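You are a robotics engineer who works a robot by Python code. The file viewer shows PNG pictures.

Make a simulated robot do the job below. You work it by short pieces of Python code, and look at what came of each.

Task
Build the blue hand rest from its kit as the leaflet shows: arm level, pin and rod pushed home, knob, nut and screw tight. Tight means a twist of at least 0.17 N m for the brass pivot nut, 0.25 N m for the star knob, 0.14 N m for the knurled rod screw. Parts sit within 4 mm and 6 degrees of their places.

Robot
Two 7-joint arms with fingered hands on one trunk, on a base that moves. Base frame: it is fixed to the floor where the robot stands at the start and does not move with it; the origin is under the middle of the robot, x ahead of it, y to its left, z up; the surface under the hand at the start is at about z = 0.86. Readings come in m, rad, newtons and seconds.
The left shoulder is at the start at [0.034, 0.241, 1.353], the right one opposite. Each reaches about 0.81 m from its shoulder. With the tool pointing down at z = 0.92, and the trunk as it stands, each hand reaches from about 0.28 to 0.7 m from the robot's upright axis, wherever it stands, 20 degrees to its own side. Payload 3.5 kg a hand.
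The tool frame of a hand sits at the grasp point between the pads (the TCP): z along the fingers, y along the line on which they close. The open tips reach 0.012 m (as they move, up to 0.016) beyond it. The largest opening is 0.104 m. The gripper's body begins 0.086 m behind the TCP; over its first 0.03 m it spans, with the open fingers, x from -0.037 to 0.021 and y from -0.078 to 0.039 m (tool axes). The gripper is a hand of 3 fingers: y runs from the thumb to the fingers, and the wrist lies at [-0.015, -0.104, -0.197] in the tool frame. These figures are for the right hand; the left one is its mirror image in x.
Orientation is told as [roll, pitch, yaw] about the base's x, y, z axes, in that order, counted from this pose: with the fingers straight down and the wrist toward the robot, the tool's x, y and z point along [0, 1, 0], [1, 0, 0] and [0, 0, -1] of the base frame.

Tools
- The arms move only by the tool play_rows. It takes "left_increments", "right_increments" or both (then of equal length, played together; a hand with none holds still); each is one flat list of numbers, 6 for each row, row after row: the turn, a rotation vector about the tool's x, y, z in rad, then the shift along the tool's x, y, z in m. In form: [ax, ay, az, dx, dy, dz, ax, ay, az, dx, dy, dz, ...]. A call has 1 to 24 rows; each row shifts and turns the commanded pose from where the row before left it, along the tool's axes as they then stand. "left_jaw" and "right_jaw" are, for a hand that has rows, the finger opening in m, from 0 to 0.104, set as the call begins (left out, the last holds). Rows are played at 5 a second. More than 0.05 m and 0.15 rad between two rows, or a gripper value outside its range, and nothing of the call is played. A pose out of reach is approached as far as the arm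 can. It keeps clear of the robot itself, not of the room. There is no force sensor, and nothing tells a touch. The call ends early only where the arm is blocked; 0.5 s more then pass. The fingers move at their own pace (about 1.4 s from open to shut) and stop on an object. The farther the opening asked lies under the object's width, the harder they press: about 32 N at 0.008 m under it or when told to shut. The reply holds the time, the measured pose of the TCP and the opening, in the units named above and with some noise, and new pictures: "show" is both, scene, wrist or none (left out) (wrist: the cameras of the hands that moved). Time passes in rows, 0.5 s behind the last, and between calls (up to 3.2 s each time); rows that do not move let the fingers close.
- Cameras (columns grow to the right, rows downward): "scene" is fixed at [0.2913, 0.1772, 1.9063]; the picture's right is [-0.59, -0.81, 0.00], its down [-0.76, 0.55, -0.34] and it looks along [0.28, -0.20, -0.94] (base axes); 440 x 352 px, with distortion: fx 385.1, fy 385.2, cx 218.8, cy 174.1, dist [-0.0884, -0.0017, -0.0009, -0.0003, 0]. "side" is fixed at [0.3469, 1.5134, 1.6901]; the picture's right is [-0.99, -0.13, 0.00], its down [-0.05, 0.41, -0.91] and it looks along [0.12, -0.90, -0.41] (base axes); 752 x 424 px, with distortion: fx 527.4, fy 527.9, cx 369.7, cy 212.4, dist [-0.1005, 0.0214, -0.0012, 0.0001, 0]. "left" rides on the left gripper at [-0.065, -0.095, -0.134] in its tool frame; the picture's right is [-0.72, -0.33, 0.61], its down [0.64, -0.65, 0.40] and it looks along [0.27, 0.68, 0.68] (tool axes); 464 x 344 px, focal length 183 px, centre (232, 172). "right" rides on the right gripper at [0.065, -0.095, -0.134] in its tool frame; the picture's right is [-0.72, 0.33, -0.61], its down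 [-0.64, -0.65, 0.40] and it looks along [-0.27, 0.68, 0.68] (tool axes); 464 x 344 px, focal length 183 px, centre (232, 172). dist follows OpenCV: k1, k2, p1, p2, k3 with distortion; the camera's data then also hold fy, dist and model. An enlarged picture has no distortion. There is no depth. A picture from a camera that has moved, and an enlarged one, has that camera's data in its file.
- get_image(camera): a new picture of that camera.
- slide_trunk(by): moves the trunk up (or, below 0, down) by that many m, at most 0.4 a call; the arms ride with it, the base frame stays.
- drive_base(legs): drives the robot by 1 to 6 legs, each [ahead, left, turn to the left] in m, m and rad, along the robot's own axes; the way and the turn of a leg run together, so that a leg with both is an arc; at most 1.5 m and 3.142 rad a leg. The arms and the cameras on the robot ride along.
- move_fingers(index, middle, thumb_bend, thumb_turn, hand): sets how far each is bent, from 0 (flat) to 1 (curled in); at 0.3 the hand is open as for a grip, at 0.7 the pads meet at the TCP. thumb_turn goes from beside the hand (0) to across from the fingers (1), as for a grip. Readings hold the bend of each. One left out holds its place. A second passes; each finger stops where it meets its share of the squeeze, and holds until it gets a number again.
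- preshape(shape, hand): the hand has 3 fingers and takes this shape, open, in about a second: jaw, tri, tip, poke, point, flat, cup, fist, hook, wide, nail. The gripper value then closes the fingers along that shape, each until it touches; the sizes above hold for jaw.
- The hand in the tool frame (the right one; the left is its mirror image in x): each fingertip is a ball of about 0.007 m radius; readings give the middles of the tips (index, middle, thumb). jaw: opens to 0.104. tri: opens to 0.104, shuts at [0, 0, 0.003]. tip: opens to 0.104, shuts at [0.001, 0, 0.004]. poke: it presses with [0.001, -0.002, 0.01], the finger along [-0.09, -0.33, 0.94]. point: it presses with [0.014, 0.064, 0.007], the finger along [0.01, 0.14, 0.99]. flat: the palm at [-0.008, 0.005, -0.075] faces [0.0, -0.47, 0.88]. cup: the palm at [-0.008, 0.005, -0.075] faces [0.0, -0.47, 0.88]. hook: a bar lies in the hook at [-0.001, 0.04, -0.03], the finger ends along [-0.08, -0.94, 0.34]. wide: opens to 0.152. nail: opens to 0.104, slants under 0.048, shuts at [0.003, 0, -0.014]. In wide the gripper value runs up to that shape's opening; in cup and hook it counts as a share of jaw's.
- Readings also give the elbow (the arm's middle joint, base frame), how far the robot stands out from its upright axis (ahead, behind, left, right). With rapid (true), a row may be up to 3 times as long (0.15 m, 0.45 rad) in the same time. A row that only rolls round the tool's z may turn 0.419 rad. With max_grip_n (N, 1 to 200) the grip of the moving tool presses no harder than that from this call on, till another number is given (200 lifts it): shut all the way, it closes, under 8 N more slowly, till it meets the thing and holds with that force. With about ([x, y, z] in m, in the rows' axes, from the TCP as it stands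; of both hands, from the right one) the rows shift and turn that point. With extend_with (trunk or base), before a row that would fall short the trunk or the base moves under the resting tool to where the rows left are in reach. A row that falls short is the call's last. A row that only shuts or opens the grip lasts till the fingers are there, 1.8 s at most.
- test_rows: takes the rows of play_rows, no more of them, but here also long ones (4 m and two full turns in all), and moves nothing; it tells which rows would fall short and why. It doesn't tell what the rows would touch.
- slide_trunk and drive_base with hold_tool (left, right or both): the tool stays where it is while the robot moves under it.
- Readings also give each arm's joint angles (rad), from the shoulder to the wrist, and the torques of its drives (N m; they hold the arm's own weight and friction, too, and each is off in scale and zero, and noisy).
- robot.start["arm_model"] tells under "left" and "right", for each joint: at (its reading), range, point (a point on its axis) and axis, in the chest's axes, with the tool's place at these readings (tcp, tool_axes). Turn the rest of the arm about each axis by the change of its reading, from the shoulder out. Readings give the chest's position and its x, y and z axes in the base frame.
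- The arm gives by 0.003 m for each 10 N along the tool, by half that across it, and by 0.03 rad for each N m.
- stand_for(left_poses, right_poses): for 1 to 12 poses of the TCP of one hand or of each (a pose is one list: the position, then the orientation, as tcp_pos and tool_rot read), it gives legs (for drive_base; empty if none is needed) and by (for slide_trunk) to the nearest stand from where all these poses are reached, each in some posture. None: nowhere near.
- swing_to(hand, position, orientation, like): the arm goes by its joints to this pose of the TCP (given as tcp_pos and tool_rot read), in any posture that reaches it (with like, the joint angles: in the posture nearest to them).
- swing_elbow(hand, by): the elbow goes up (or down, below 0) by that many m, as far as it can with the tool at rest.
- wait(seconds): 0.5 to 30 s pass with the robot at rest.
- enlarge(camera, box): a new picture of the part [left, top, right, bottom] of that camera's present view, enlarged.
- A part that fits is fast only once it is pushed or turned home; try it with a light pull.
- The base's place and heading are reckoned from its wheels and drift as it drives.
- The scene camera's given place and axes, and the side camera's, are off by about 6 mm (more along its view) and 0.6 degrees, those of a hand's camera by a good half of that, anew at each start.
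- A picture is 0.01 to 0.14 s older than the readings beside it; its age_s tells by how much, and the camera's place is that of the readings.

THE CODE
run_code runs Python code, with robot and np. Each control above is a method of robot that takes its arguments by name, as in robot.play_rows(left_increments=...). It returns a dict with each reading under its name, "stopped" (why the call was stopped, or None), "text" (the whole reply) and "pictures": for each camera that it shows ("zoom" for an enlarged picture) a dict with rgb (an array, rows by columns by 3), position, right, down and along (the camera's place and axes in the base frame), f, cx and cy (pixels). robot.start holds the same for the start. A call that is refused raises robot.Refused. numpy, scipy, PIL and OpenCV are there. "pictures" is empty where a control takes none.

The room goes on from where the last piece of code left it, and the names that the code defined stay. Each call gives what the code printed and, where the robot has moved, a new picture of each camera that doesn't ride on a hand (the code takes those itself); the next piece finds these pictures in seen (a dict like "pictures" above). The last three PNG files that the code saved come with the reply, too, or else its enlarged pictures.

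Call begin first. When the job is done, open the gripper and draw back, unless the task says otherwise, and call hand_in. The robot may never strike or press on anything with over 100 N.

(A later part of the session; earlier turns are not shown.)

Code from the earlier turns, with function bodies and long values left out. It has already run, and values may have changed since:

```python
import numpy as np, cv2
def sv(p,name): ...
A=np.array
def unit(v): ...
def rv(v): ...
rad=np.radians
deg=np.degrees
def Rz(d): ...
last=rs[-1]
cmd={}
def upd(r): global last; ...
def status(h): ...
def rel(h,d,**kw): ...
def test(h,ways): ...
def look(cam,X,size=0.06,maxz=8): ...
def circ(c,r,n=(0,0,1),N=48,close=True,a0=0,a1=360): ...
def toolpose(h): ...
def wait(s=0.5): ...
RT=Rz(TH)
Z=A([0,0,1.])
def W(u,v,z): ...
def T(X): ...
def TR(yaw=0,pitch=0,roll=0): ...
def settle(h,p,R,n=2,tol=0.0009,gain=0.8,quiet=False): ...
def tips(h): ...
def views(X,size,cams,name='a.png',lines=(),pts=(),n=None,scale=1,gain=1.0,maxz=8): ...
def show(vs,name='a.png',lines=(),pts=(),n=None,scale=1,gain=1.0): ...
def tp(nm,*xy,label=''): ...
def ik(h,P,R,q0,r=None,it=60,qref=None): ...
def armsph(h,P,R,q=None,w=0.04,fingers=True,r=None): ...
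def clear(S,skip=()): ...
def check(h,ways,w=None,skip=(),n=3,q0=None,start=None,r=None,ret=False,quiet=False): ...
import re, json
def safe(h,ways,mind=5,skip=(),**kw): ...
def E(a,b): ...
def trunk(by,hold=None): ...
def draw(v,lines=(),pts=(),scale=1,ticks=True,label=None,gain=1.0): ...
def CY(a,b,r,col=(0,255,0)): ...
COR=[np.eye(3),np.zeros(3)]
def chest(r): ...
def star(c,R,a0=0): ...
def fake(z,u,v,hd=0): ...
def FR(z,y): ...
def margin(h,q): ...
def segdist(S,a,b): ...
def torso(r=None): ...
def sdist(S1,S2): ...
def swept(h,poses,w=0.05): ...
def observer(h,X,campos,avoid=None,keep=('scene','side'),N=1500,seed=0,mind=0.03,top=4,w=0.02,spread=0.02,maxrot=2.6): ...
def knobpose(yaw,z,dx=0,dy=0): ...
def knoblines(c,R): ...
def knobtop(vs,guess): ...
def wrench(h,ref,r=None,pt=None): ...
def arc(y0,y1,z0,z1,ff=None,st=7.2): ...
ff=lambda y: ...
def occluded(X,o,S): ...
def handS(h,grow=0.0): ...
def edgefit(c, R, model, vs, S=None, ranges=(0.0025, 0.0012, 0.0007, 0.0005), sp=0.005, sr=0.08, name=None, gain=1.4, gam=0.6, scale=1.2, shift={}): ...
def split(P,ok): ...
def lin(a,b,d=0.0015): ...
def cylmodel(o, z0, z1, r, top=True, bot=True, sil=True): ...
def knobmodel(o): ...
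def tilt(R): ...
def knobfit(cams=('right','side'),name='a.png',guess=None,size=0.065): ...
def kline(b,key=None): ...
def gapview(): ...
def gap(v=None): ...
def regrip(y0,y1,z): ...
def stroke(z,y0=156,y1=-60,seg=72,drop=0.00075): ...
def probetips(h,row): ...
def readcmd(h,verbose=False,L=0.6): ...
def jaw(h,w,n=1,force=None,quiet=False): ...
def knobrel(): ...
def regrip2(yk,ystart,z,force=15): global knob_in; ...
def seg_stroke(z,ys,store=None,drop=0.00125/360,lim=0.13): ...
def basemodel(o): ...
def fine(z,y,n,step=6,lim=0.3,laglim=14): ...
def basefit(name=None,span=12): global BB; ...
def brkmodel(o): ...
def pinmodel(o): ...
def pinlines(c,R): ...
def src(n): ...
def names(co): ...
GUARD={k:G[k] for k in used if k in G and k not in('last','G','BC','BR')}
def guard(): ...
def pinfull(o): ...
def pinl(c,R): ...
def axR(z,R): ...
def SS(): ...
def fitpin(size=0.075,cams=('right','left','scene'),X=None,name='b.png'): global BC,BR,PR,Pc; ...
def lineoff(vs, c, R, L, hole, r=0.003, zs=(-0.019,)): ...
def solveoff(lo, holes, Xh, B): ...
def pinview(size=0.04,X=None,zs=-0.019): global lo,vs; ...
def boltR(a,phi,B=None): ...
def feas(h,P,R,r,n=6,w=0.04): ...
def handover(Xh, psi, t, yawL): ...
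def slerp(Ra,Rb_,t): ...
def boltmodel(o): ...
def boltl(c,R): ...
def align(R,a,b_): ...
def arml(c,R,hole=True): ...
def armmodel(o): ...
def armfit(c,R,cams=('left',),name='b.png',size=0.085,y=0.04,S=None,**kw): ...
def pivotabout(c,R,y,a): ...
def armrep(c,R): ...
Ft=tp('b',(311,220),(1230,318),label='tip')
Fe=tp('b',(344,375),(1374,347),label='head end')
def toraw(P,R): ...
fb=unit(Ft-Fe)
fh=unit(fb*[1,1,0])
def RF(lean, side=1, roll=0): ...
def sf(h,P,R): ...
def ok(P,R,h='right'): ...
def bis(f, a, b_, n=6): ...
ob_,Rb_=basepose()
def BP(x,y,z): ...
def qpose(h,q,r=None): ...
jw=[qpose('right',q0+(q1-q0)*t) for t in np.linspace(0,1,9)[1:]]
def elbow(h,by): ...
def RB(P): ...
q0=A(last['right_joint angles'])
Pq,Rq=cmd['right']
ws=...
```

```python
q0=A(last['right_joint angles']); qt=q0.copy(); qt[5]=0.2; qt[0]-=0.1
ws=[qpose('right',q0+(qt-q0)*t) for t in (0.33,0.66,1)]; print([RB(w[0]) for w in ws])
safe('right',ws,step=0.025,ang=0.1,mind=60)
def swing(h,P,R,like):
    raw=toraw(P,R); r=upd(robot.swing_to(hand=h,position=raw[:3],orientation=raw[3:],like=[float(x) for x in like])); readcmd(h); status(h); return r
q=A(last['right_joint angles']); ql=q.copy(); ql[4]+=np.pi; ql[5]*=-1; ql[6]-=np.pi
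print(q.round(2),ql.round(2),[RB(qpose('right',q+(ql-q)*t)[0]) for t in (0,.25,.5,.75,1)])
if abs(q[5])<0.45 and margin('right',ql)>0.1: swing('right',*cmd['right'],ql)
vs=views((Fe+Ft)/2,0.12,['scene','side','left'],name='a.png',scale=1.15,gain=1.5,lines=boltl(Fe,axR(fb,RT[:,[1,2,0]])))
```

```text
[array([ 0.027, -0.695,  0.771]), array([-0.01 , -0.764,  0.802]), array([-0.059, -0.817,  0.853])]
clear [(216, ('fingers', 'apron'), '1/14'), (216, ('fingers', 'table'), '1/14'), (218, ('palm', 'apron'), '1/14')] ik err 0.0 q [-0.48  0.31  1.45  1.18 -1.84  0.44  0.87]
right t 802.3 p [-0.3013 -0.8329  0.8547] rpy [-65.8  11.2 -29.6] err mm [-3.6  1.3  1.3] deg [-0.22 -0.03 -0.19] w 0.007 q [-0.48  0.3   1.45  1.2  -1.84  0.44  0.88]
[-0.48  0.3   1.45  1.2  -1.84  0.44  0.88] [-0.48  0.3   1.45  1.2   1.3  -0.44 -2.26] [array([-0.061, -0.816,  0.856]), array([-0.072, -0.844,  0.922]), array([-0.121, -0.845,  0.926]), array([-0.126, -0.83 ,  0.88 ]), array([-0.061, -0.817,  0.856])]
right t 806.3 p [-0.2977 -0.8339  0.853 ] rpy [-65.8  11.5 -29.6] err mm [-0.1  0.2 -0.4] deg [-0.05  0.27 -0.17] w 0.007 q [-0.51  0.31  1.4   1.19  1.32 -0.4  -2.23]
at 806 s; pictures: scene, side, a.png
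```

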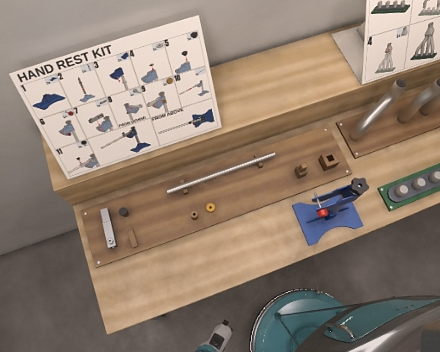

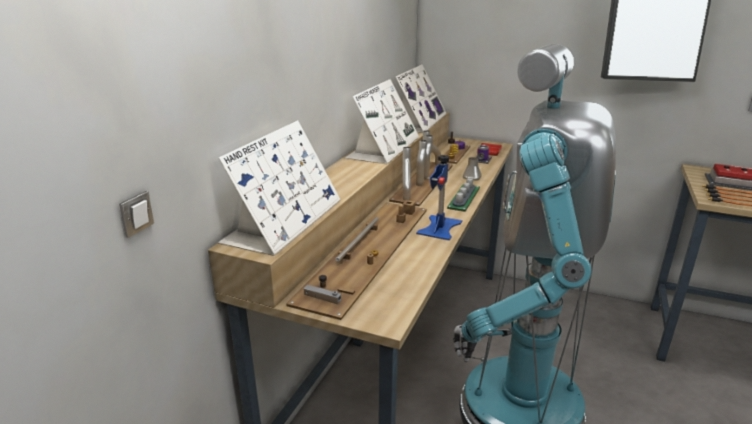

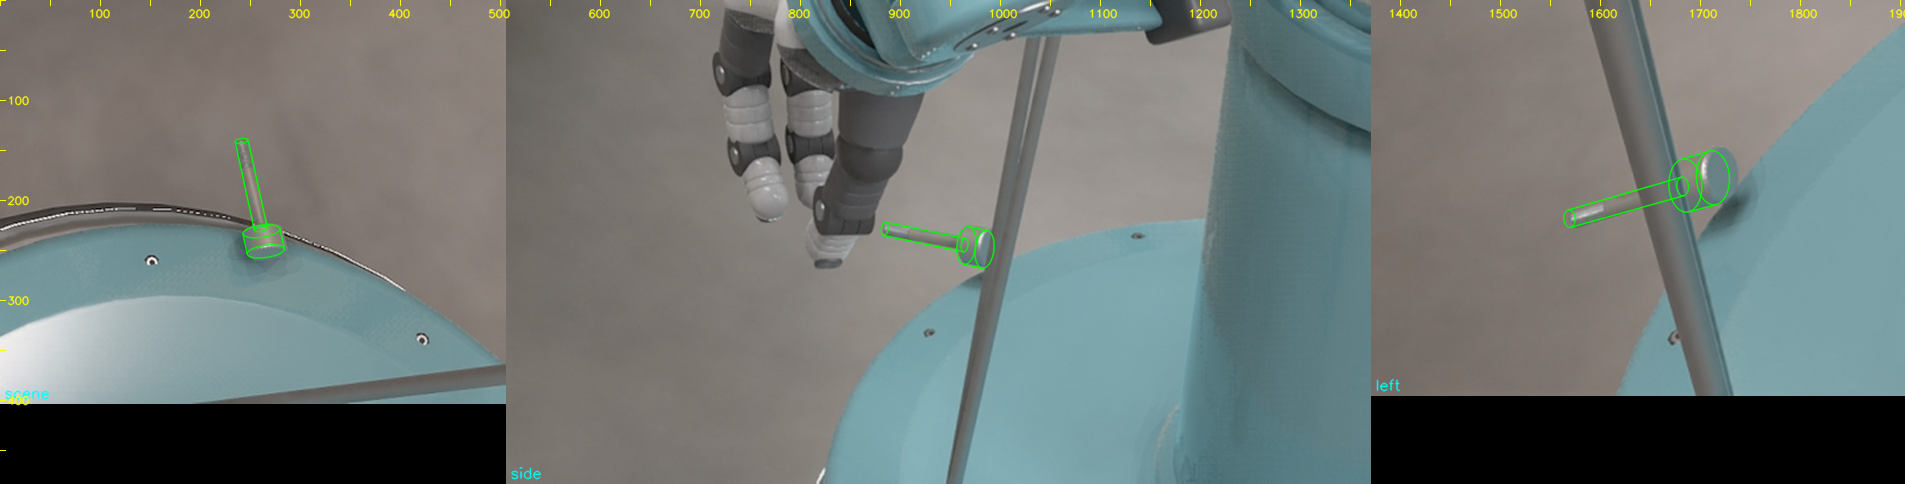

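```python
q0=A(last['right_joint angles']); qt=q0.copy(); qt[5]=-1.1
ws=[qpose('right',q0+(qt-q0)*t) for t in (0.5,1)]
safe('right',ws,step=0.03,ang=0.1,mind=60)
safe('right',[(BP(0.12,-0.48,0.70),TR(35))],step=0.025,mind=40)
safe('right',[(BP(0.17,-0.36,0.66),TR(60))],step=0.025,mind=40)
trunk(-0.15); print(RB(chest(last)[0]),deg(np.arcsin(-chest(last)[1][2,0])),last['stands out']); status('left'); status('right')
print(RB(A(last['left_elbow'])),RB(A(last['right_elbow'])))
```

```text
clear [(247, ('palm', 'apron'), '8/8'), (247, ('palm', 'table'), '8/8'), (249, ('fingers', 'apron'), '8/8')] ik err 0.0 q [-0.65  0.34  1.23  1.19  1.51 -0.96 -2.21]
right t 808.3 p [-0.2076 -0.7375  0.779 ] rpy [-33.9  10.1   1.9] err mm [-0.1 -0.5  0.5] deg [-0.12 -0.   -0.1 ] w 0.007 q [-0.64  0.34  1.24  1.19  1.49 -0.96 -2.2 ]
clear [(134, ('fingers', 'apron'), '14/14'), (134, ('palm', 'apron'), '14/14'), (134, ('palm', 'table'), '14/14')] ik err 0.0 q [-0.53  0.29  0.8   1.38  1.37 -1.23 -1.77]
right t 810.9 p [-0.0408 -0.5513  0.7012] rpy [ 0.1  0.3 20.2] err mm [-1.2  2.2  1.2] deg [-0.01  0.36  0.22] w 0.007 q [-0.54  0.3   0.79  1.39  1.37 -1.23 -1.76]
clear [(92, ('palm', 'apron'), '7/7'), (93, ('fingers', 'apron'), '7/7'), (105, ('palm', 'table'), '7/7')] ik err 0.0 q [-0.43  0.25  0.47  1.46  1.17 -1.22 -1.86]
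right t 812.6 p [ 0.0397 -0.4491  0.6588] rpy [ 0.1  0.3 45. ] err mm [ 0.4  1.1 -1.2] deg [-0.16  0.24  0.09] w 0.007 q [-0.42  0.24  0.47  1.46  1.15 -1.23 -1.86]
chest [0.0414, -0.0731, 1.1177]
[0.074 0.005 1.118] 11.993310582061309 [0.252, 0.24, 0.465, 0.523]
left t 815.0 p [0.2311 0.2033 0.4806] rpy [  0.1   0.1 -65. ] err mm [0.2 0.7 0.6] deg [ 0.13 -0.    0.02] w 0.0106 q [-0.45  0.39  0.11  1.47  1.39 -0.73 -1.71]
right t 815.0 p [ 0.0388 -0.4499  0.5096] rpy [ 0.1  0.2 44.9] err mm [-0.4  0.3 -0.4] deg [-0.04  0.2  -0.03] w 0.007 q [-0.49  0.39  0.32  1.49  1.39 -1.02 -1.87]
[-0.054  0.363  0.879] [-0.059 -0.358  0.888]
at 815 s; pictures: scene, side
```

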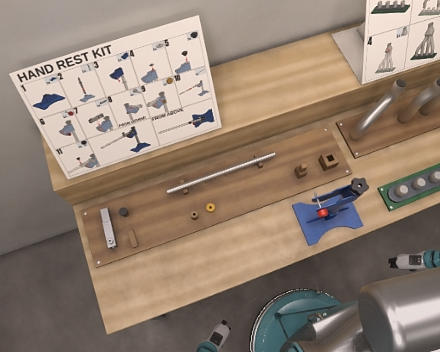

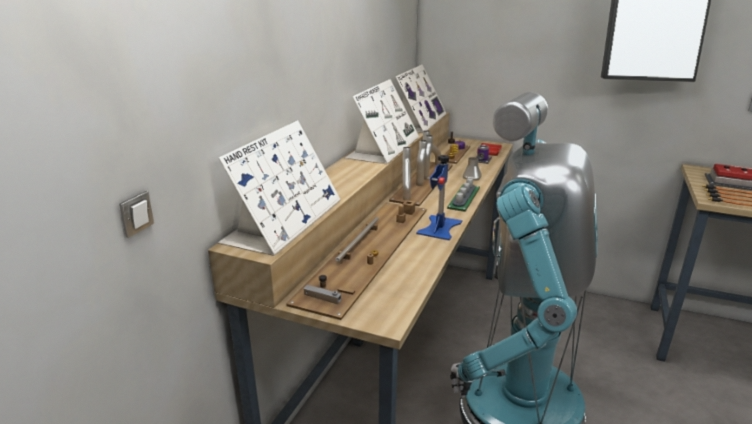

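```python
for by in (-0.06,-0.05):
    trunk(by); print(RB(chest(last)[0]),deg(np.arcsin(-chest(last)[1][2,0])).round(1),last['stands out'])
status('left'); status('right')
sv(robot.enlarge(camera='side',box=[380,100,620,320])['pictures']['zoom']['rgb'],'b.png')
Rg=RF(5); Pg=Fe+fb*0.046-Rg[:,2]*0.0034
print(feas('right',Pg,Rg,None))
vs=views((Fe+Ft)/2,0.12,['right','left'],name='a.png',scale=1.5,gain=1.5,lines=boltl(Fe,axR(fb,RT[:,[1,2,0]])))
```

```text
chest [0.0651, -0.0807, 1.0579]
[0.099 0.004 1.058] 16.0 [0.278, 0.24, 0.465, 0.522]
chest [0.0864, -0.0848, 1.0087]
[0.12  0.005 1.009] 19.7 [0.302, 0.24, 0.464, 0.522]
left t 817.5 p [0.2302 0.202  0.3695] rpy [  0.1   0.1 -65. ] err mm [-0.7 -0.6 -0.5] deg [ 0.13 -0.    0.02] w 0.0106 q [-0.44  0.41  0.09  1.5   1.52 -0.66 -1.82]
right t 817.5 p [ 0.0377 -0.4501  0.3998] rpy [ 0.1  0.2 44.9] err mm [-1.5  0.1 -0.2] deg [-0.04  0.2  -0.03] w 0.007 q [-0.5   0.44  0.28  1.52  1.54 -0.92 -1.96]
(0.86, [0.52, 0.46, -1.61, 0.97, 0.15, 0.12, 0.27], (53, 'upper', 'apron'))
at 818 s; pictures: scene, side, b.png, a.png
```

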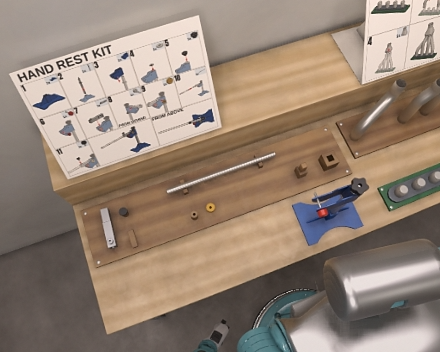

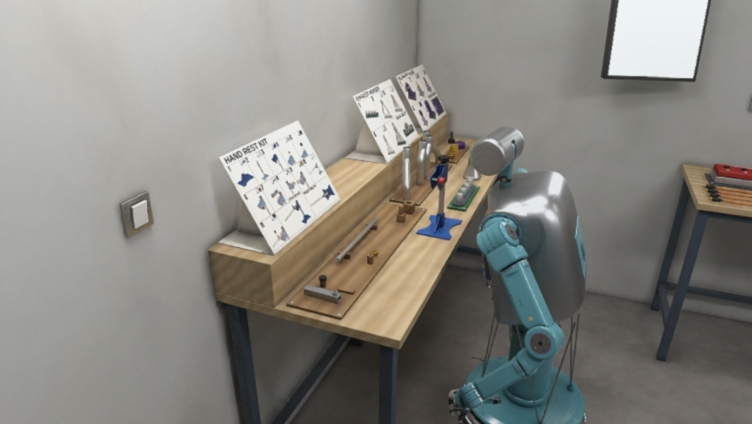

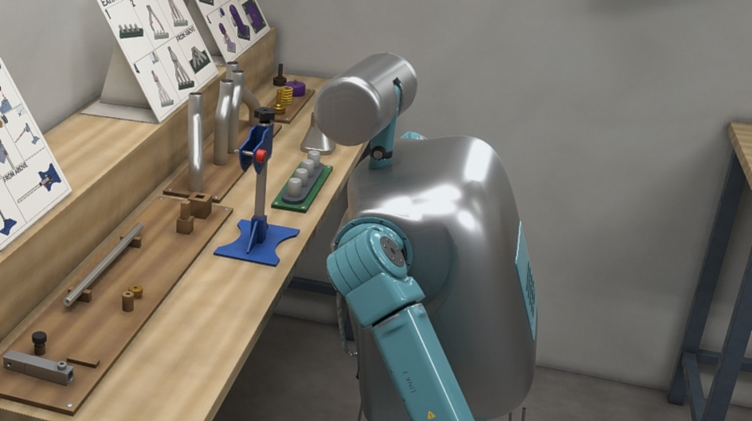

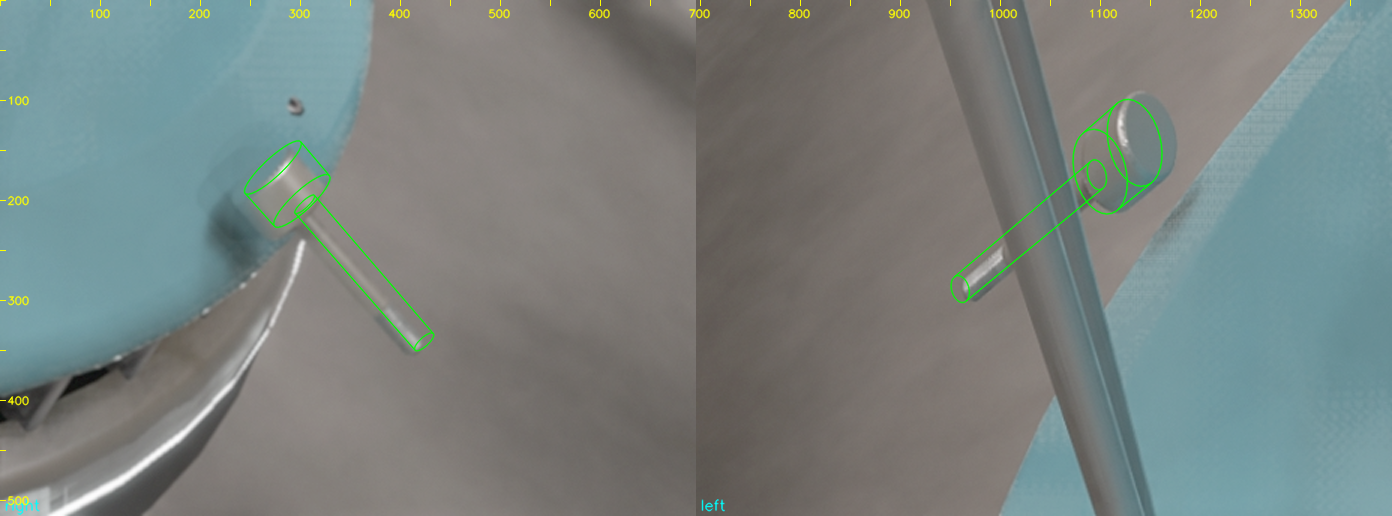

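```python
safe('left',[(BP(0.29,0.20,0.34),TR(-75))],step=0.02,mind=30)
safe('left',[(BP(0.345,0.04,0.295),TR(-95))],step=0.02,mind=30)
jaw('right',0.022,force=9)
safe('right',[(BP(0.24,-0.24,0.38),slerp(cmd['right'][1],Rg,0.6)),(Pg+Z*0.05+fh*0.005,Rg)],step=0.02,mind=30)
Bc,BRo=Fe,axR(fb,RT[:,[1,2,0]])
vs=views((Fe+Ft)/2,0.07,['right','left'],name='a.png',scale=2,gain=1.7,lines=())
```

```text
clear [(111, ('wrist', 'leg'), '5/8'), (119, ('fore', 'leg'), '4/8'), (120, ('flange', 'leg'), '4/8')] ik err 0.0 q [ 0.02  0.36 -0.28  1.35  1.12 -0.81 -1.65]
left t 819.6 p [0.295  0.0611 0.3402] rpy [  0.1   0.1 -90.3] err mm [-2.3 -0.   0.2] deg [ 0.11 -0.06 -0.19] w 0.0106 q [ 0.01  0.36 -0.29  1.36  1.12 -0.8  -1.65]
clear [(35, ('upper', 'apron'), '9/9'), (43, ('fore', 'apron'), '9/9'), (52, ('upper', 'table'), '9/9')] ik err 0.0 q [ 0.5  -0.03 -0.52  0.63  1.01 -0.77 -1.89]
left t 821.9 p [ 0.3096 -0.1071  0.2958] rpy [   0.1    0.2 -109.9] err mm [-0.4  0.6  0.8] deg [ 0.12 -0.17  0.16] w 0.0106 q [ 0.5  -0.01 -0.57  0.67  1.03 -0.76 -1.85]
right tip w 0.0229 tips [[-0.4, 18.6, 3.3], [-8.9, -3.5, -46.4], [0.1, -19.1, 3.5]] [0.61, 0.93, 0.62, 1.0]
right cmd off record by mm [-0.9 -0.5  0.1] deg [-0.   -0.    0.05]
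clear [(111, ('arm', 'other arm'), '15/15'), (121, ('wrist', 'apron'), '8/15'), (130, ('fore', 'apron'), '8/15')] ik err 0.0 q [-0.1   0.16 -0.22  1.34  0.95 -0.79 -1.62]
right t 826.0 p [ 0.1521 -0.2346  0.3221] rpy [ 5.   0.2 57.3] err mm [-2.2  1.  -1.1] deg [-0.2   0.11 -0.26] w 0.0231 q [-0.09  0.21 -0.3   1.35  0.97 -0.73 -1.56]
at 826 s; pictures: scene, side, a.png
```

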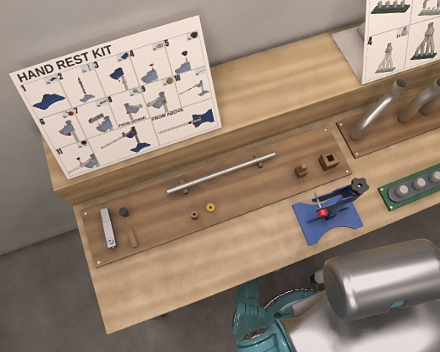

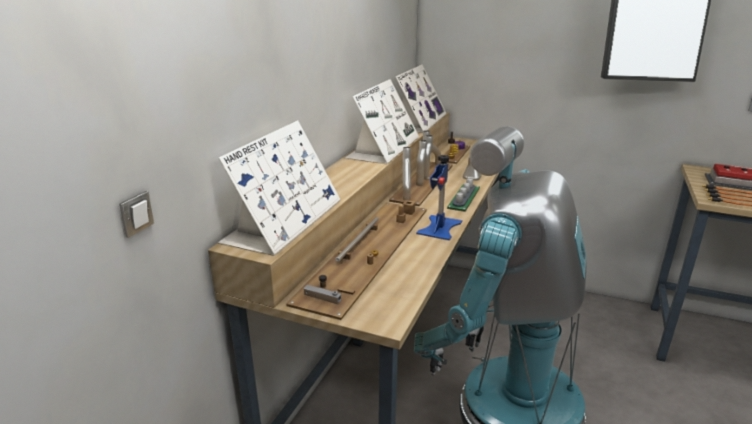

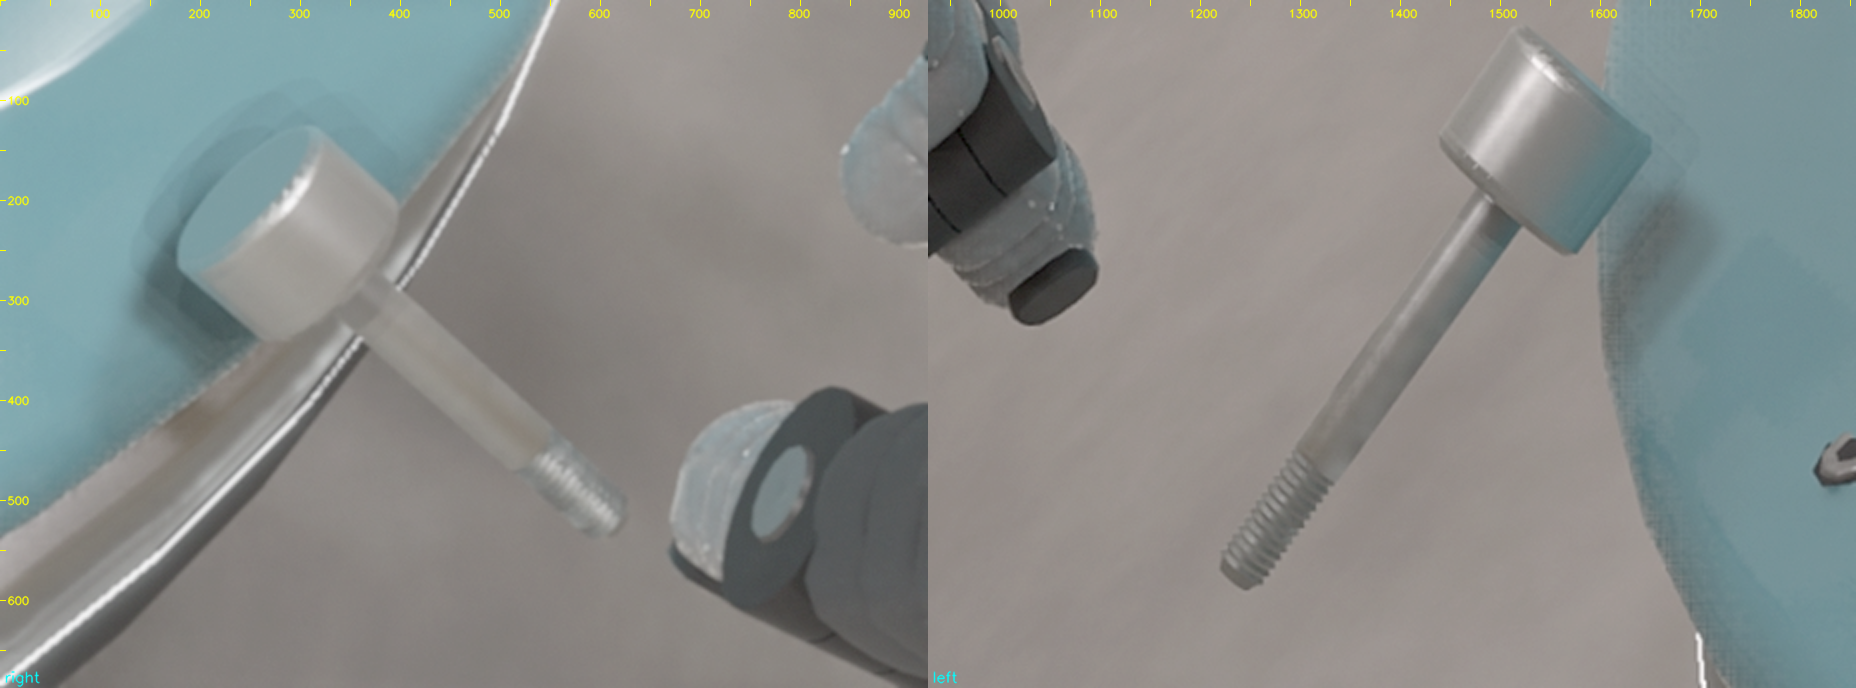

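```python
Ft=tp('a',(610,521),(1238,577),label='tip'); Fe=tp('a',(245,198),(1586,88),label='end'); fb=unit(Ft-Fe); print(np.linalg.norm(Ft-Fe))
def boltmodel(o): return cylmodel(o,0.0008,0.0122,0.0087,top=True,bot=True)+cylmodel(o,0.015,0.041,0.003,top=False,bot=False)
def boltl(c,R): return [CY(c+R[:,2]*0.0008,c+R[:,2]*0.0122,0.0087),CY(c+R[:,2]*0.013,c+R[:,2]*0.0545,0.003)]
Bc,BRo=edgefit(Fe,axR(fb,BRo),boltmodel,vs,SS(),name='b.png',ranges=(0.0015,0.001,0.0006),scale=2,gain=1.6)
fb=BRo[:,2]; fh=unit(fb*[1,1,0]); fl=np.cross(Z,fh); print(RB(Bc),RB(Bc+fb*0.0545),T(fb).round(3))
Rg=RF(5)
for s,dz in ((0.043,0),(0.045,0),(0.047,0),(0.049,0),(0.0065,0),(0.0065,0.002),(0.0065,0.004),(0.0065,0.007)):
    P=Bc+fb*s+Z*dz-Rg[:,2]*0.0034
    print(s,dz,test('right',[(P+Z*0.03,Rg),(P+Z*0.015,Rg),(P+Z*0.006,Rg),(P,Rg)])[:170].replace('\n',' | '))
```

```text
tip [ 0.2117 -0.1897  0.2648] [0.2, 0.2]
end [ 0.1618 -0.1759  0.2812] [0.04, 0.04]
0.05429700064504877
[ 0.178 -0.111  0.282] [ 0.228 -0.126  0.265] [ 0.916 -0.269 -0.299]
0.043 0 right hand would fall short: row 3, 4 (row 3: the arm would meet the robot's body; short by 0.004 m and 0.0 rad; no clear posture reaches the last pose from here; with ex
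0.045 0 right hand would fall short: row 4 (row 4: the arm would meet the robot's body; short by 0.006 m and 0.0 rad; no clear posture reaches the last pose from here; with exten
0.047 0 every row is in reach | right fingertips at the last pose, as now bent (base frame): [[0.161, -0.219, 0.267], [0.161, -0.245, 0.317], [0.142, -0.251, 0.268]]
0.049 0 every row is in reach | right fingertips at the last pose, as now bent (base frame): [[0.163, -0.22, 0.266], [0.162, -0.246, 0.316], [0.143, -0.252, 0.267]]
0.0065 0 right hand would fall short: row 4 (row 4: the arm would meet the robot's body; short by 0.004 m and 0.0 rad; no clear posture reaches the last pose from here; it does wi
0.0065 0.002 every row is in reach | right fingertips at the last pose, as now bent (base frame): [[0.128, -0.199, 0.281], [0.128, -0.225, 0.331], [0.109, -0.231, 0.282]]
0.0065 0.004 every row is in reach | right fingertips at the last pose, as now bent (base frame): [[0.128, -0.199, 0.283], [0.128, -0.225, 0.333], [0.109, -0.231, 0.284]]
0.0065 0.007 every row is in reach | right fingertips at the last pose, as now bent (base frame): [[0.128, -0.199, 0.286], [0.128, -0.225, 0.336], [0.109, -0.23, 0.287]]
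at 826 s; pictures: scene, side, b.png
```

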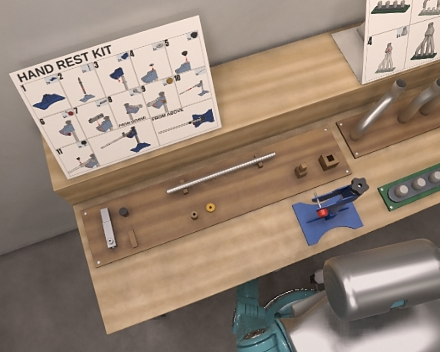

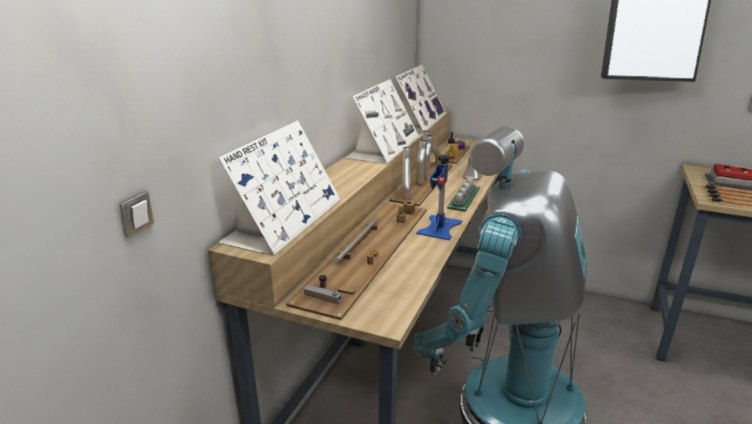

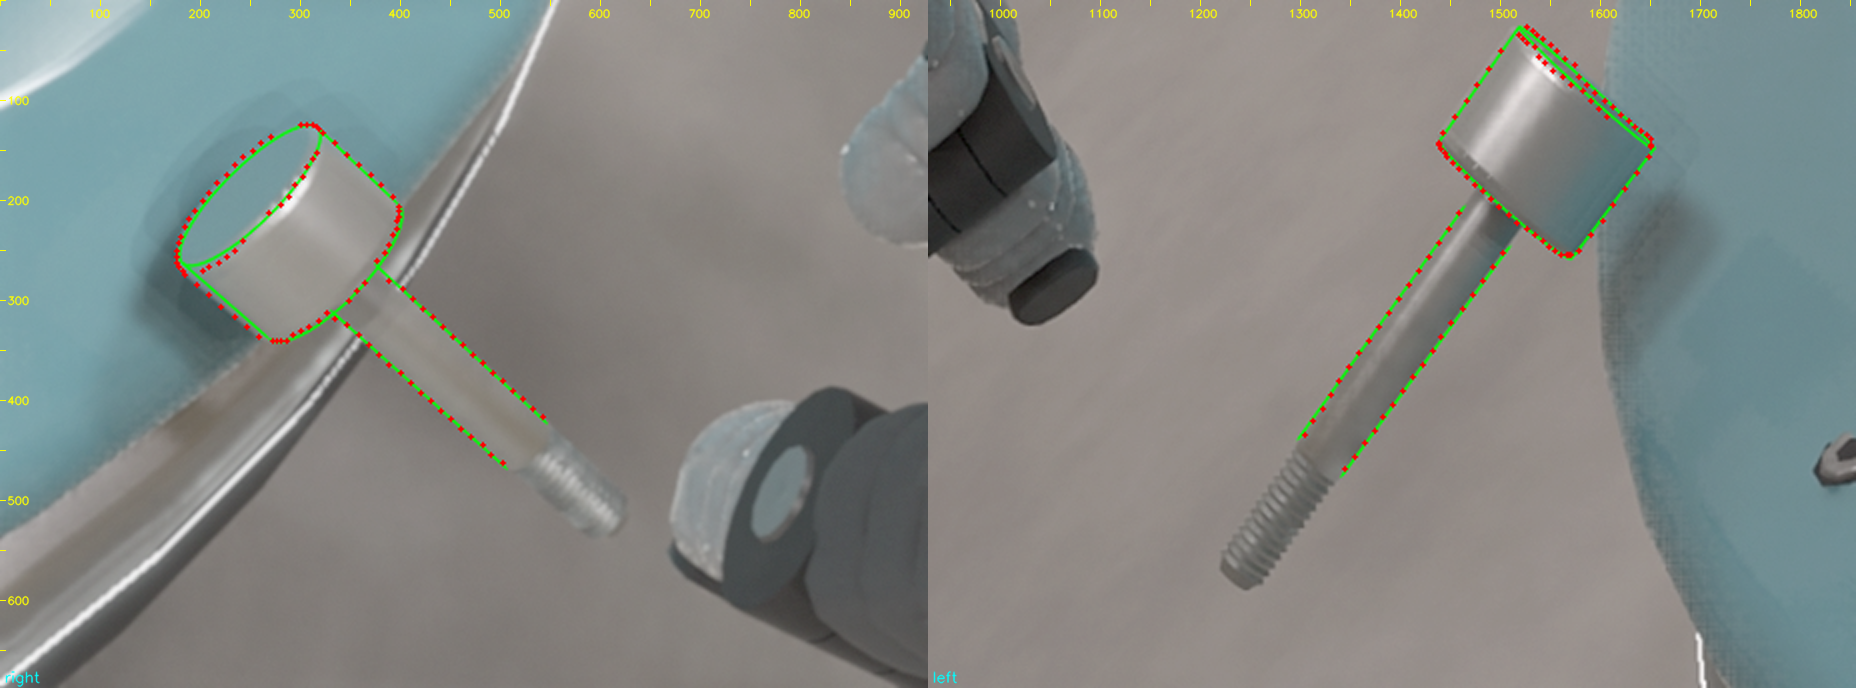

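```python
jaw('right',0.013)
def short(t):
    m=re.search(r'short by ([0-9.]+) m',t); return float(m.group(1)) if m else 0
for lean in (-10,5,17):
    for yaw in (0,-10,-20):
        R=rv(Z*rad(yaw))@RF(lean); out=[]
        for s in (0.040,0.042,0.044,0.046,0.048):
            P=Bc+fb*s-R[:,2]*0.0034
            out.append(short(test('right',[(P+fb*0.02+Z*0.03,R),(P+fb*0.02,R),(P+fb*0.012,R),(P,R)])))
        print(lean,yaw,out)
```

```text
right tip w 0.0147 tips [[1.0, 9.3, 1.7], [-8.8, -3.4, -49.4], [0.6, -9.3, 0.9]] [0.7, 0.94, 0.65, 1.0]
right cmd off record by mm [-0.1  0.6 -0.5] deg [-0.04 -0.11  0.06]
-10 0 [0.008, 0.007, 0.005, 0.003, 0]
-10 -10 [0.006, 0.004, 0, 0, 0]
-10 -20 [0.032, 0.029, 0.031, 0.026, 0.005]
5 0 [0.006, 0.005, 0, 0, 0]
5 -10 [0.005, 0.003, 0, 0, 0]
5 -20 [0.006, 0.004, 0, 0, 0]
17 0 [0.006, 0.005, 0.003, 0, 0]
17 -10 [0.005, 0.003, 0, 0, 0]
17 -20 [0.006, 0, 0, 0, 0]
at 827 s; pictures: scene, side
```

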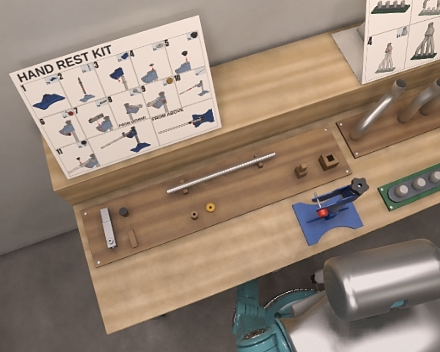

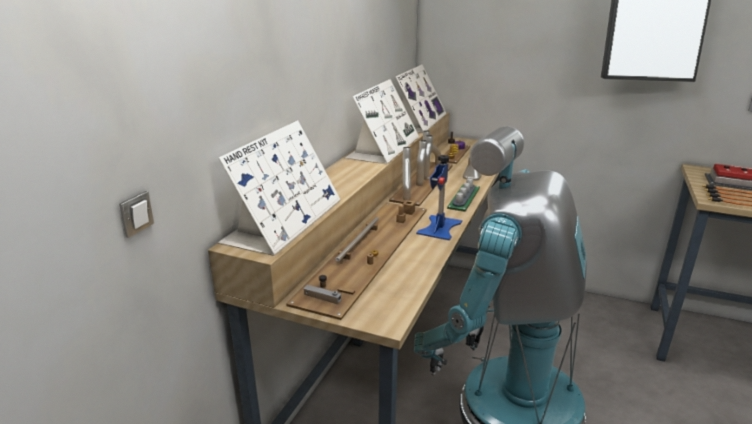

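```python
def fake(z,u,v,hd=0):
    zs=[0.9,1.009,1.058,1.118,1.267,1.354,1.458,1.58,1.66]
    x=np.interp(z,zs,[0.17,0.12,0.099,0.074,0.029,0.0147,0.005,0,0]); pit=np.interp(z,zs,[0.5,0.344,0.279,0.209,0.084,0.04,0.012,0,0])
    Rh=RT@Rz(hd); c=W(u,v,0)+Rh@A([x,0,z]); C=Rh@rv([0,pit,0])
    return {'chest position':COR[0].T@(c-COR[1]),'chest axes':(COR[0].T@C).T}
GUARD['fake']=fake
Rg=rv(Z*rad(-8))@RF(8); Pg=Bc+fb*0.046-Rg[:,2]*0.0034
bu,bv=T(ob_)[:2]
Rt=TR(65)
q=check('right',[(Pg,Rg),(Pg+Z*0.07,Rg),(BP(0.20,-0.24,0.37),Rt)],ret=True)
for dz in (0.1,0.2,0.3,0.39):
    r=fake(1.009+dz,bu,bv,0.4); q,e=ik('right',BP(0.20,-0.24,0.37+dz),Rt,q,r); print(dz,q.round(2),round(e,4),clear(armsph('right',BP(0.20,-0.24,0.37+dz),Rt,q,0.006,r=r))[:2])
up=[(BP(0.21,-0.33,0.90),Rt),(BP(0.24,-0.33,0.99),Rt),(W(0.425,-0.27,0.99),TR(80)),(W(0.425,-0.27,0.90),TR(80))]
st=(BP(0.20,-0.24,0.76),Rt)
for w in up:
    q=check('right',[w],q0=q,start=st,r=r,ret=True,w=0.006,n=3); st=w
```

```text
clear [(109, ('arm', 'other arm'), '1/14'), (128, ('upper', 'apron'), '3/14'), (128, ('upper', 'table'), '3/14')] ik err 0.0 q [-0.36  0.45 -0.13  1.59  1.28 -0.65 -1.69]
0.1 [-0.37  0.44 -0.16  1.55  1.22 -0.7  -1.59] 0.0 [(95, 'wrist', 'apron'), (105, 'fore', 'apron')]
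0.2 [-0.37  0.44 -0.18  1.51  1.2  -0.73 -1.54] 0.0 [(74, 'flange', 'apron'), (82, 'wrist', 'apron')]
0.3 [-0.36  0.44 -0.19  1.47  1.19 -0.75 -1.52] 0.0 [(65, 'palm', 'apron'), (66, 'fingers', 'apron')]
0.39 [-0.36  0.44 -0.2   1.45  1.18 -0.76 -1.51] 0.0 [(65, 'palm', 'apron'), (65, 'palm', 'table')]
clear [(63, ('fingers', 'apron'), '4/9'), (63, ('fingers', 'table'), '4/9'), (65, ('palm', 'apron'), '1/9')] ik err 0.0 q [-0.62  0.76  0.11  1.89  1.36 -0.96 -1.29]
clear [(89, ('fingers', 'green'), '1/5'), (94, ('fingers', 'apron'), '1/5'), (94, ('fingers', 'table'), '1/5')] ik err 0.0 q [-0.64  0.89  0.28  2.11  1.41 -1.08 -1.04]
clear [(69, ('fingers', 'knobtop'), '12/12'), (69, ('palm', 'knobtop'), '12/12'), (72, ('fingers', 'brk'), '12/12')] ik err 0.0 q [ 0.48  0.57 -0.46  1.5   1.24 -1.37 -1.06]
clear [(24, ('fingers', 'green'), '5/5'), (38, ('fingers', 'apron'), '5/5'), (38, ('fingers', 'table'), '5/5')] ik err 0.0 q [ 0.46  0.46 -0.5   1.2   1.22 -1.21 -1.31]
at 827 s; pictures: none, as the robot has not moved
```

```python
jaw('right',0.016); wait(0.5); print(last['right_fingertips'])
Pp=Pg+fb*0.020
safe('right',[(Pp+Z*0.02,Rg),(Pp,Rg)],step=0.01,mind=30); settle('right',Pp,Rg)
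def tiplines(h,v): return [circ(t,0.007,unit(v['o']-t),32) for t in (tips(h)[0],tips(h)[2])]
def fview(X,size=0.05,extra=()):
    global vs
    vs={c:look(c,X,size) for c in('right','left')}
    show(vs,'a.png',scale=2,gain=1.7)
    show({k:dict(v,rgb=draw(v,tiplines('right',v)+boltl(Bc,BRo)+list(extra),scale=1,ticks=False,gain=1.7)) for k,v in vs.items()},'b.png',scale=2)
fview(Bc+fb*0.05)
```

```text
right tip w 0.0147 tips [[0.0, 15.3, 4.1], [-9.1, -3.6, -46.8], [-0.8, -15.9, 2.8]] [0.63, 0.93, 0.64, 1.0]
[[0.0, 0.0153, 0.0041], [-0.0091, -0.0036, -0.0468], [-0.0008, -0.0159, 0.0028]]
clear [(105, ('arm', 'other arm'), '2/3'), (120, ('upper', 'apron'), '3/3'), (120, ('upper', 'table'), '3/3')] ik err 0.0 q [ 0.12  0.12 -0.25  0.86  1.26 -0.65 -1.88]
right t 830.0 p [ 0.1637 -0.2433  0.2656] rpy [ 8.1  0.  50.4] err mm [-0.5  0.9  0.2] deg [ 0.09  0.1  -0.15] w 0.0145 q [ 0.11  0.15 -0.31  0.88  1.3  -0.62 -1.84]
right at [ 0.2226 -0.1936  0.2655] off mm [ 0.4 -0.4  0.1] deg [-0.09  0.04 -0.1 ] q [ 0.12  0.15 -0.31  0.88  1.29 -0.62 -1.84]
at 831 s; pictures: scene, side, a.png, b.png
```

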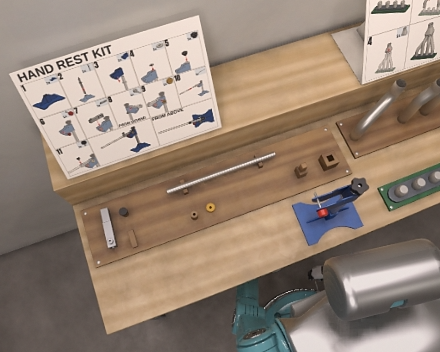

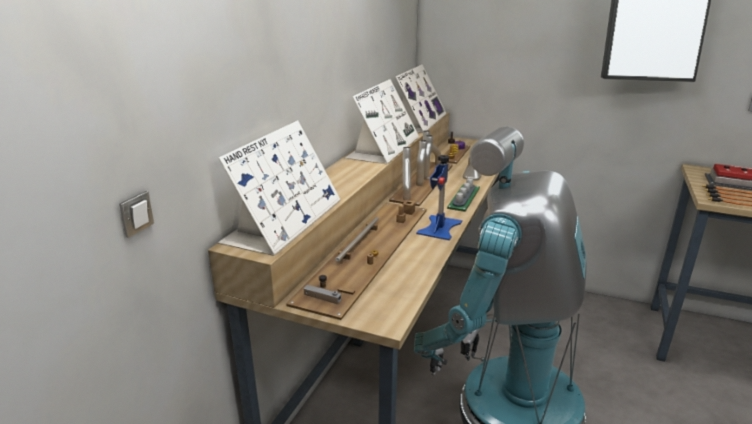

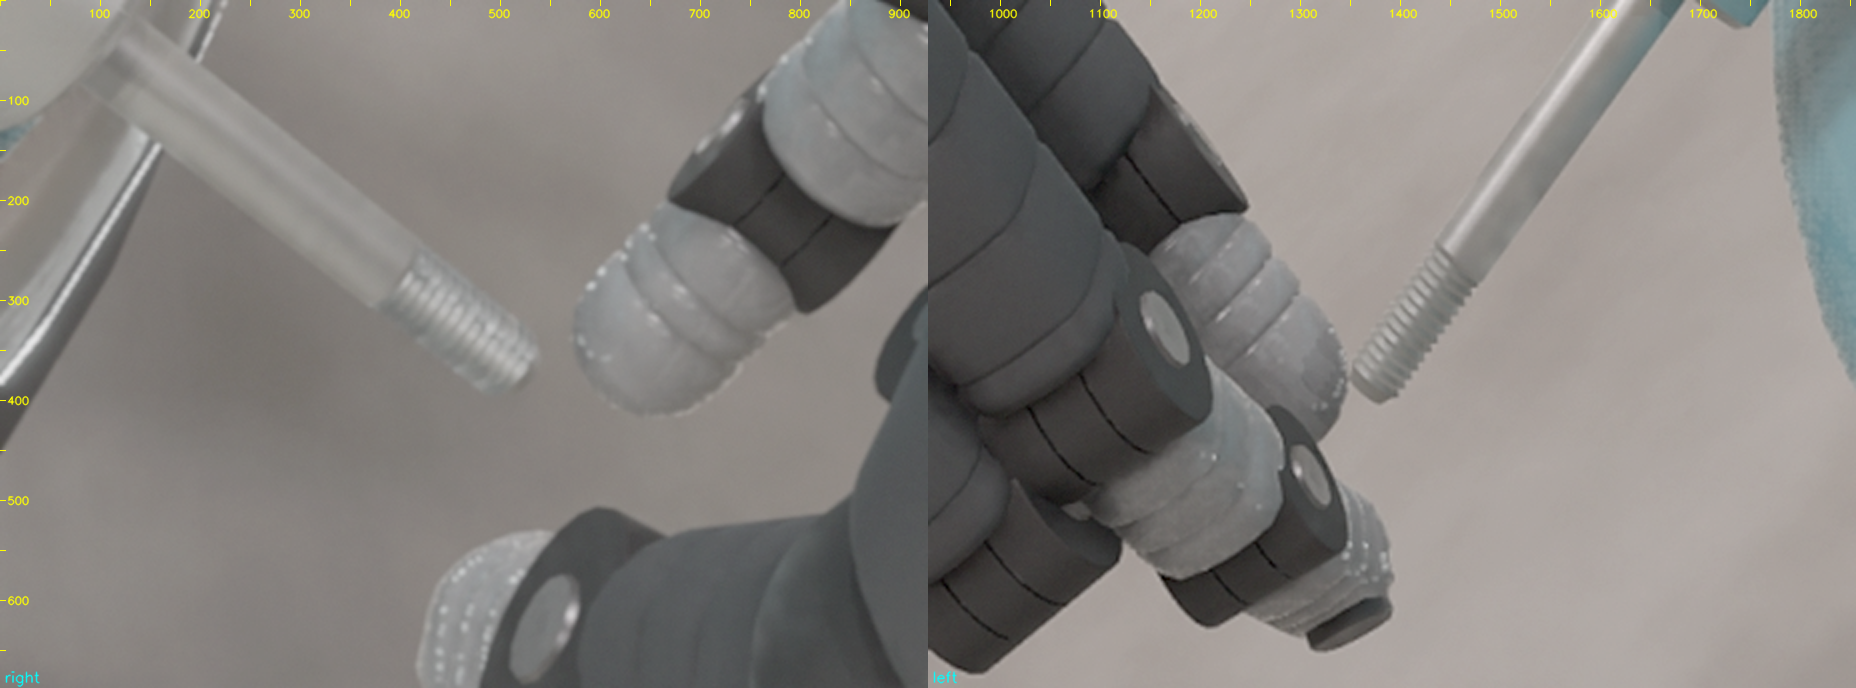

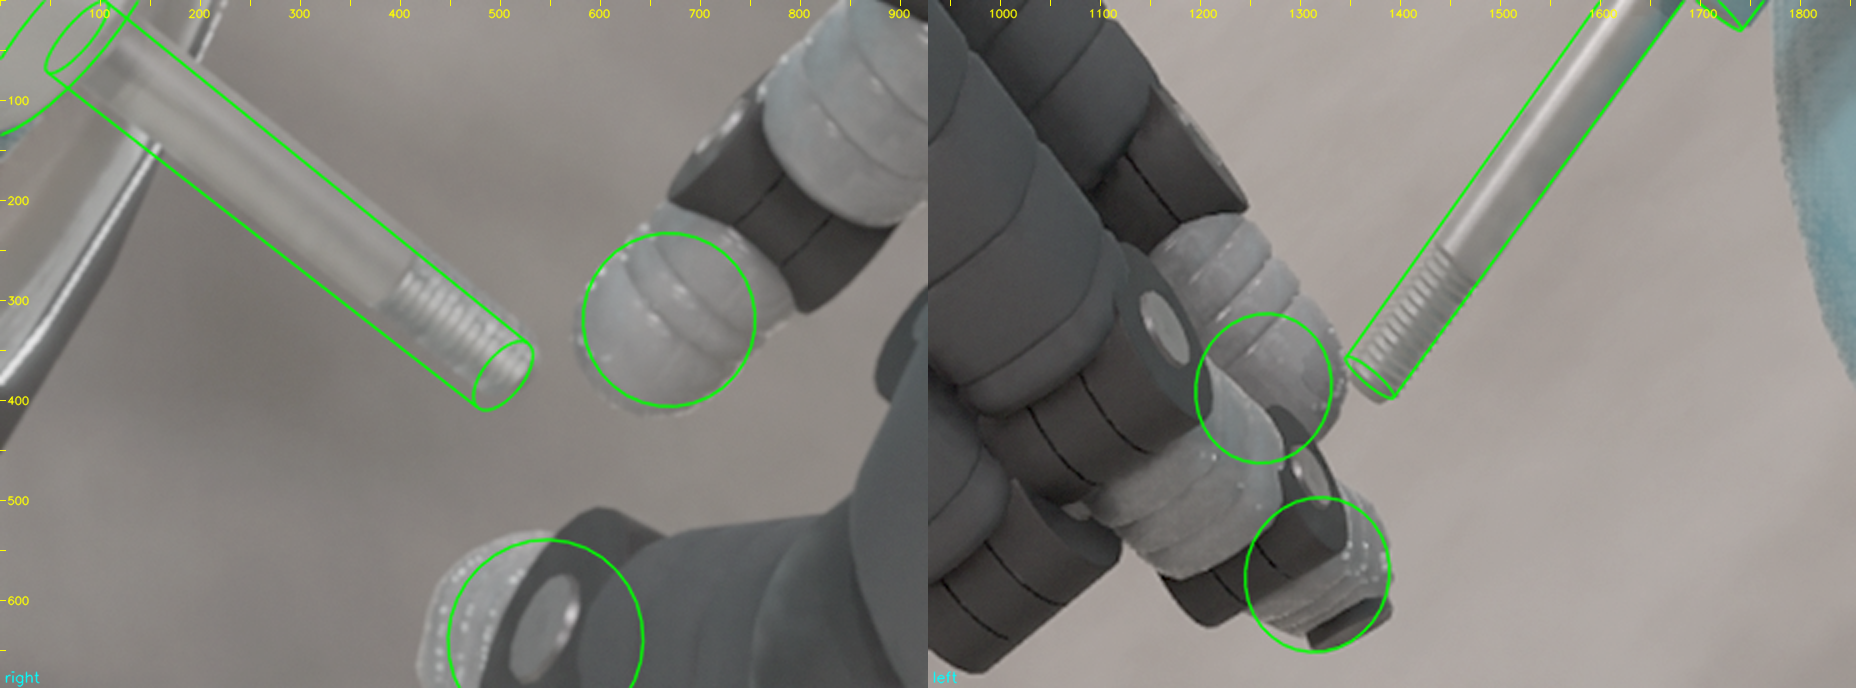

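```python
Bc,BRo=edgefit(Bc,BRo,lambda o:cylmodel(o,0.015,0.041,0.003,top=False,bot=False)+cylmodel(o,0.043,0.053,0.0028,top=False,bot=False),vs,None,ranges=(0.001,0.0007,0.0005),sp=0.001,sr=0.02)
fb=BRo[:,2]; fh=unit(fb*[1,1,0]); fl=np.cross(Z,fh); fn=np.cross(fb,fl); FB=np.stack([fb,fl,fn],1)
Ft=tp('a',(516,369),(1366,389),label='tip'); print('s tip',(FB.T@(Ft-Bc)*1000).round(1))
Ix=tp('a',(657,333),(1322,572),label='index'); Th=tp('a',(525,640),(1277,388),label='thumb')
P,R=toolpose('right')
for X in (Ix,Th,(Ix+Th)/2): print('tool',(R.T@(X-P)*1000).round(1),'bolt',(FB.T@(X-Bc)*1000).round(1))
for X in (tips('right')[0],tips('right')[2]): print('readings bolt',(FB.T@(X-Bc)*1000).round(1))
```

```text
tip [ 0.2123 -0.189   0.2653] [0.04, 0.04]
s tip [55.4 -0.1 -0.1]
index [ 0.2276 -0.1805  0.2605] [0.05, 0.05]
thumb [ 0.2151 -0.2082  0.2615] [0.03, 0.03]
tool [ 0.1 14.1  5. ] bolt [68.7 12.2 -1. ]
tool [  0.1 -16.3   4. ] bolt [ 64.  -17.8  -1.4]
tool [ 0.1 -1.1  4.5] bolt [66.4 -2.8 -1.2]
readings bolt [68.8 13.4 -0. ]
readings bolt [ 64.7 -17.6  -0. ]
at 831 s; pictures: none, as the robot has not moved
```

```python
d=FB@A([0,0.0025,0.0007])
print(test('right',[(cmd['right'][0]+d-fb*0.005,cmd['right'][1]),(cmd['right'][0]+d-fb*0.0198,cmd['right'][1])])[:200])
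rel('right',d-fb*0.005,step=0.005,quiet=True)
rel('right',-fb*0.0148,step=0.004)
fview(Bc+fb*0.043)
P,R=toolpose('right'); print('pinch centre in bolt frame',(FB.T@(P+R@A([0,-0.001,0.004])-Bc)*1000).round(1))
```

```text
every row is in reach
right fingertips at the last pose, as now bent (base frame): [[0.161, -0.222, 0.268], [0.161, -0.247, 0.317], [0.141, -0.246, 0.269]]
right t 832.8 p [ 0.1494 -0.2338  0.2714] rpy [ 8.   0.  50.6] err mm [ 0.9 -0.1  0.1] deg [-0.01  0.13 -0.13] w 0.0145 q [ 0.05  0.16 -0.32  0.96  1.26 -0.6  -1.8 ]
pinch centre in bolt frame [46.9 -0.5 -0.4]
at 833 s; pictures: scene, side, a.png, b.png
```

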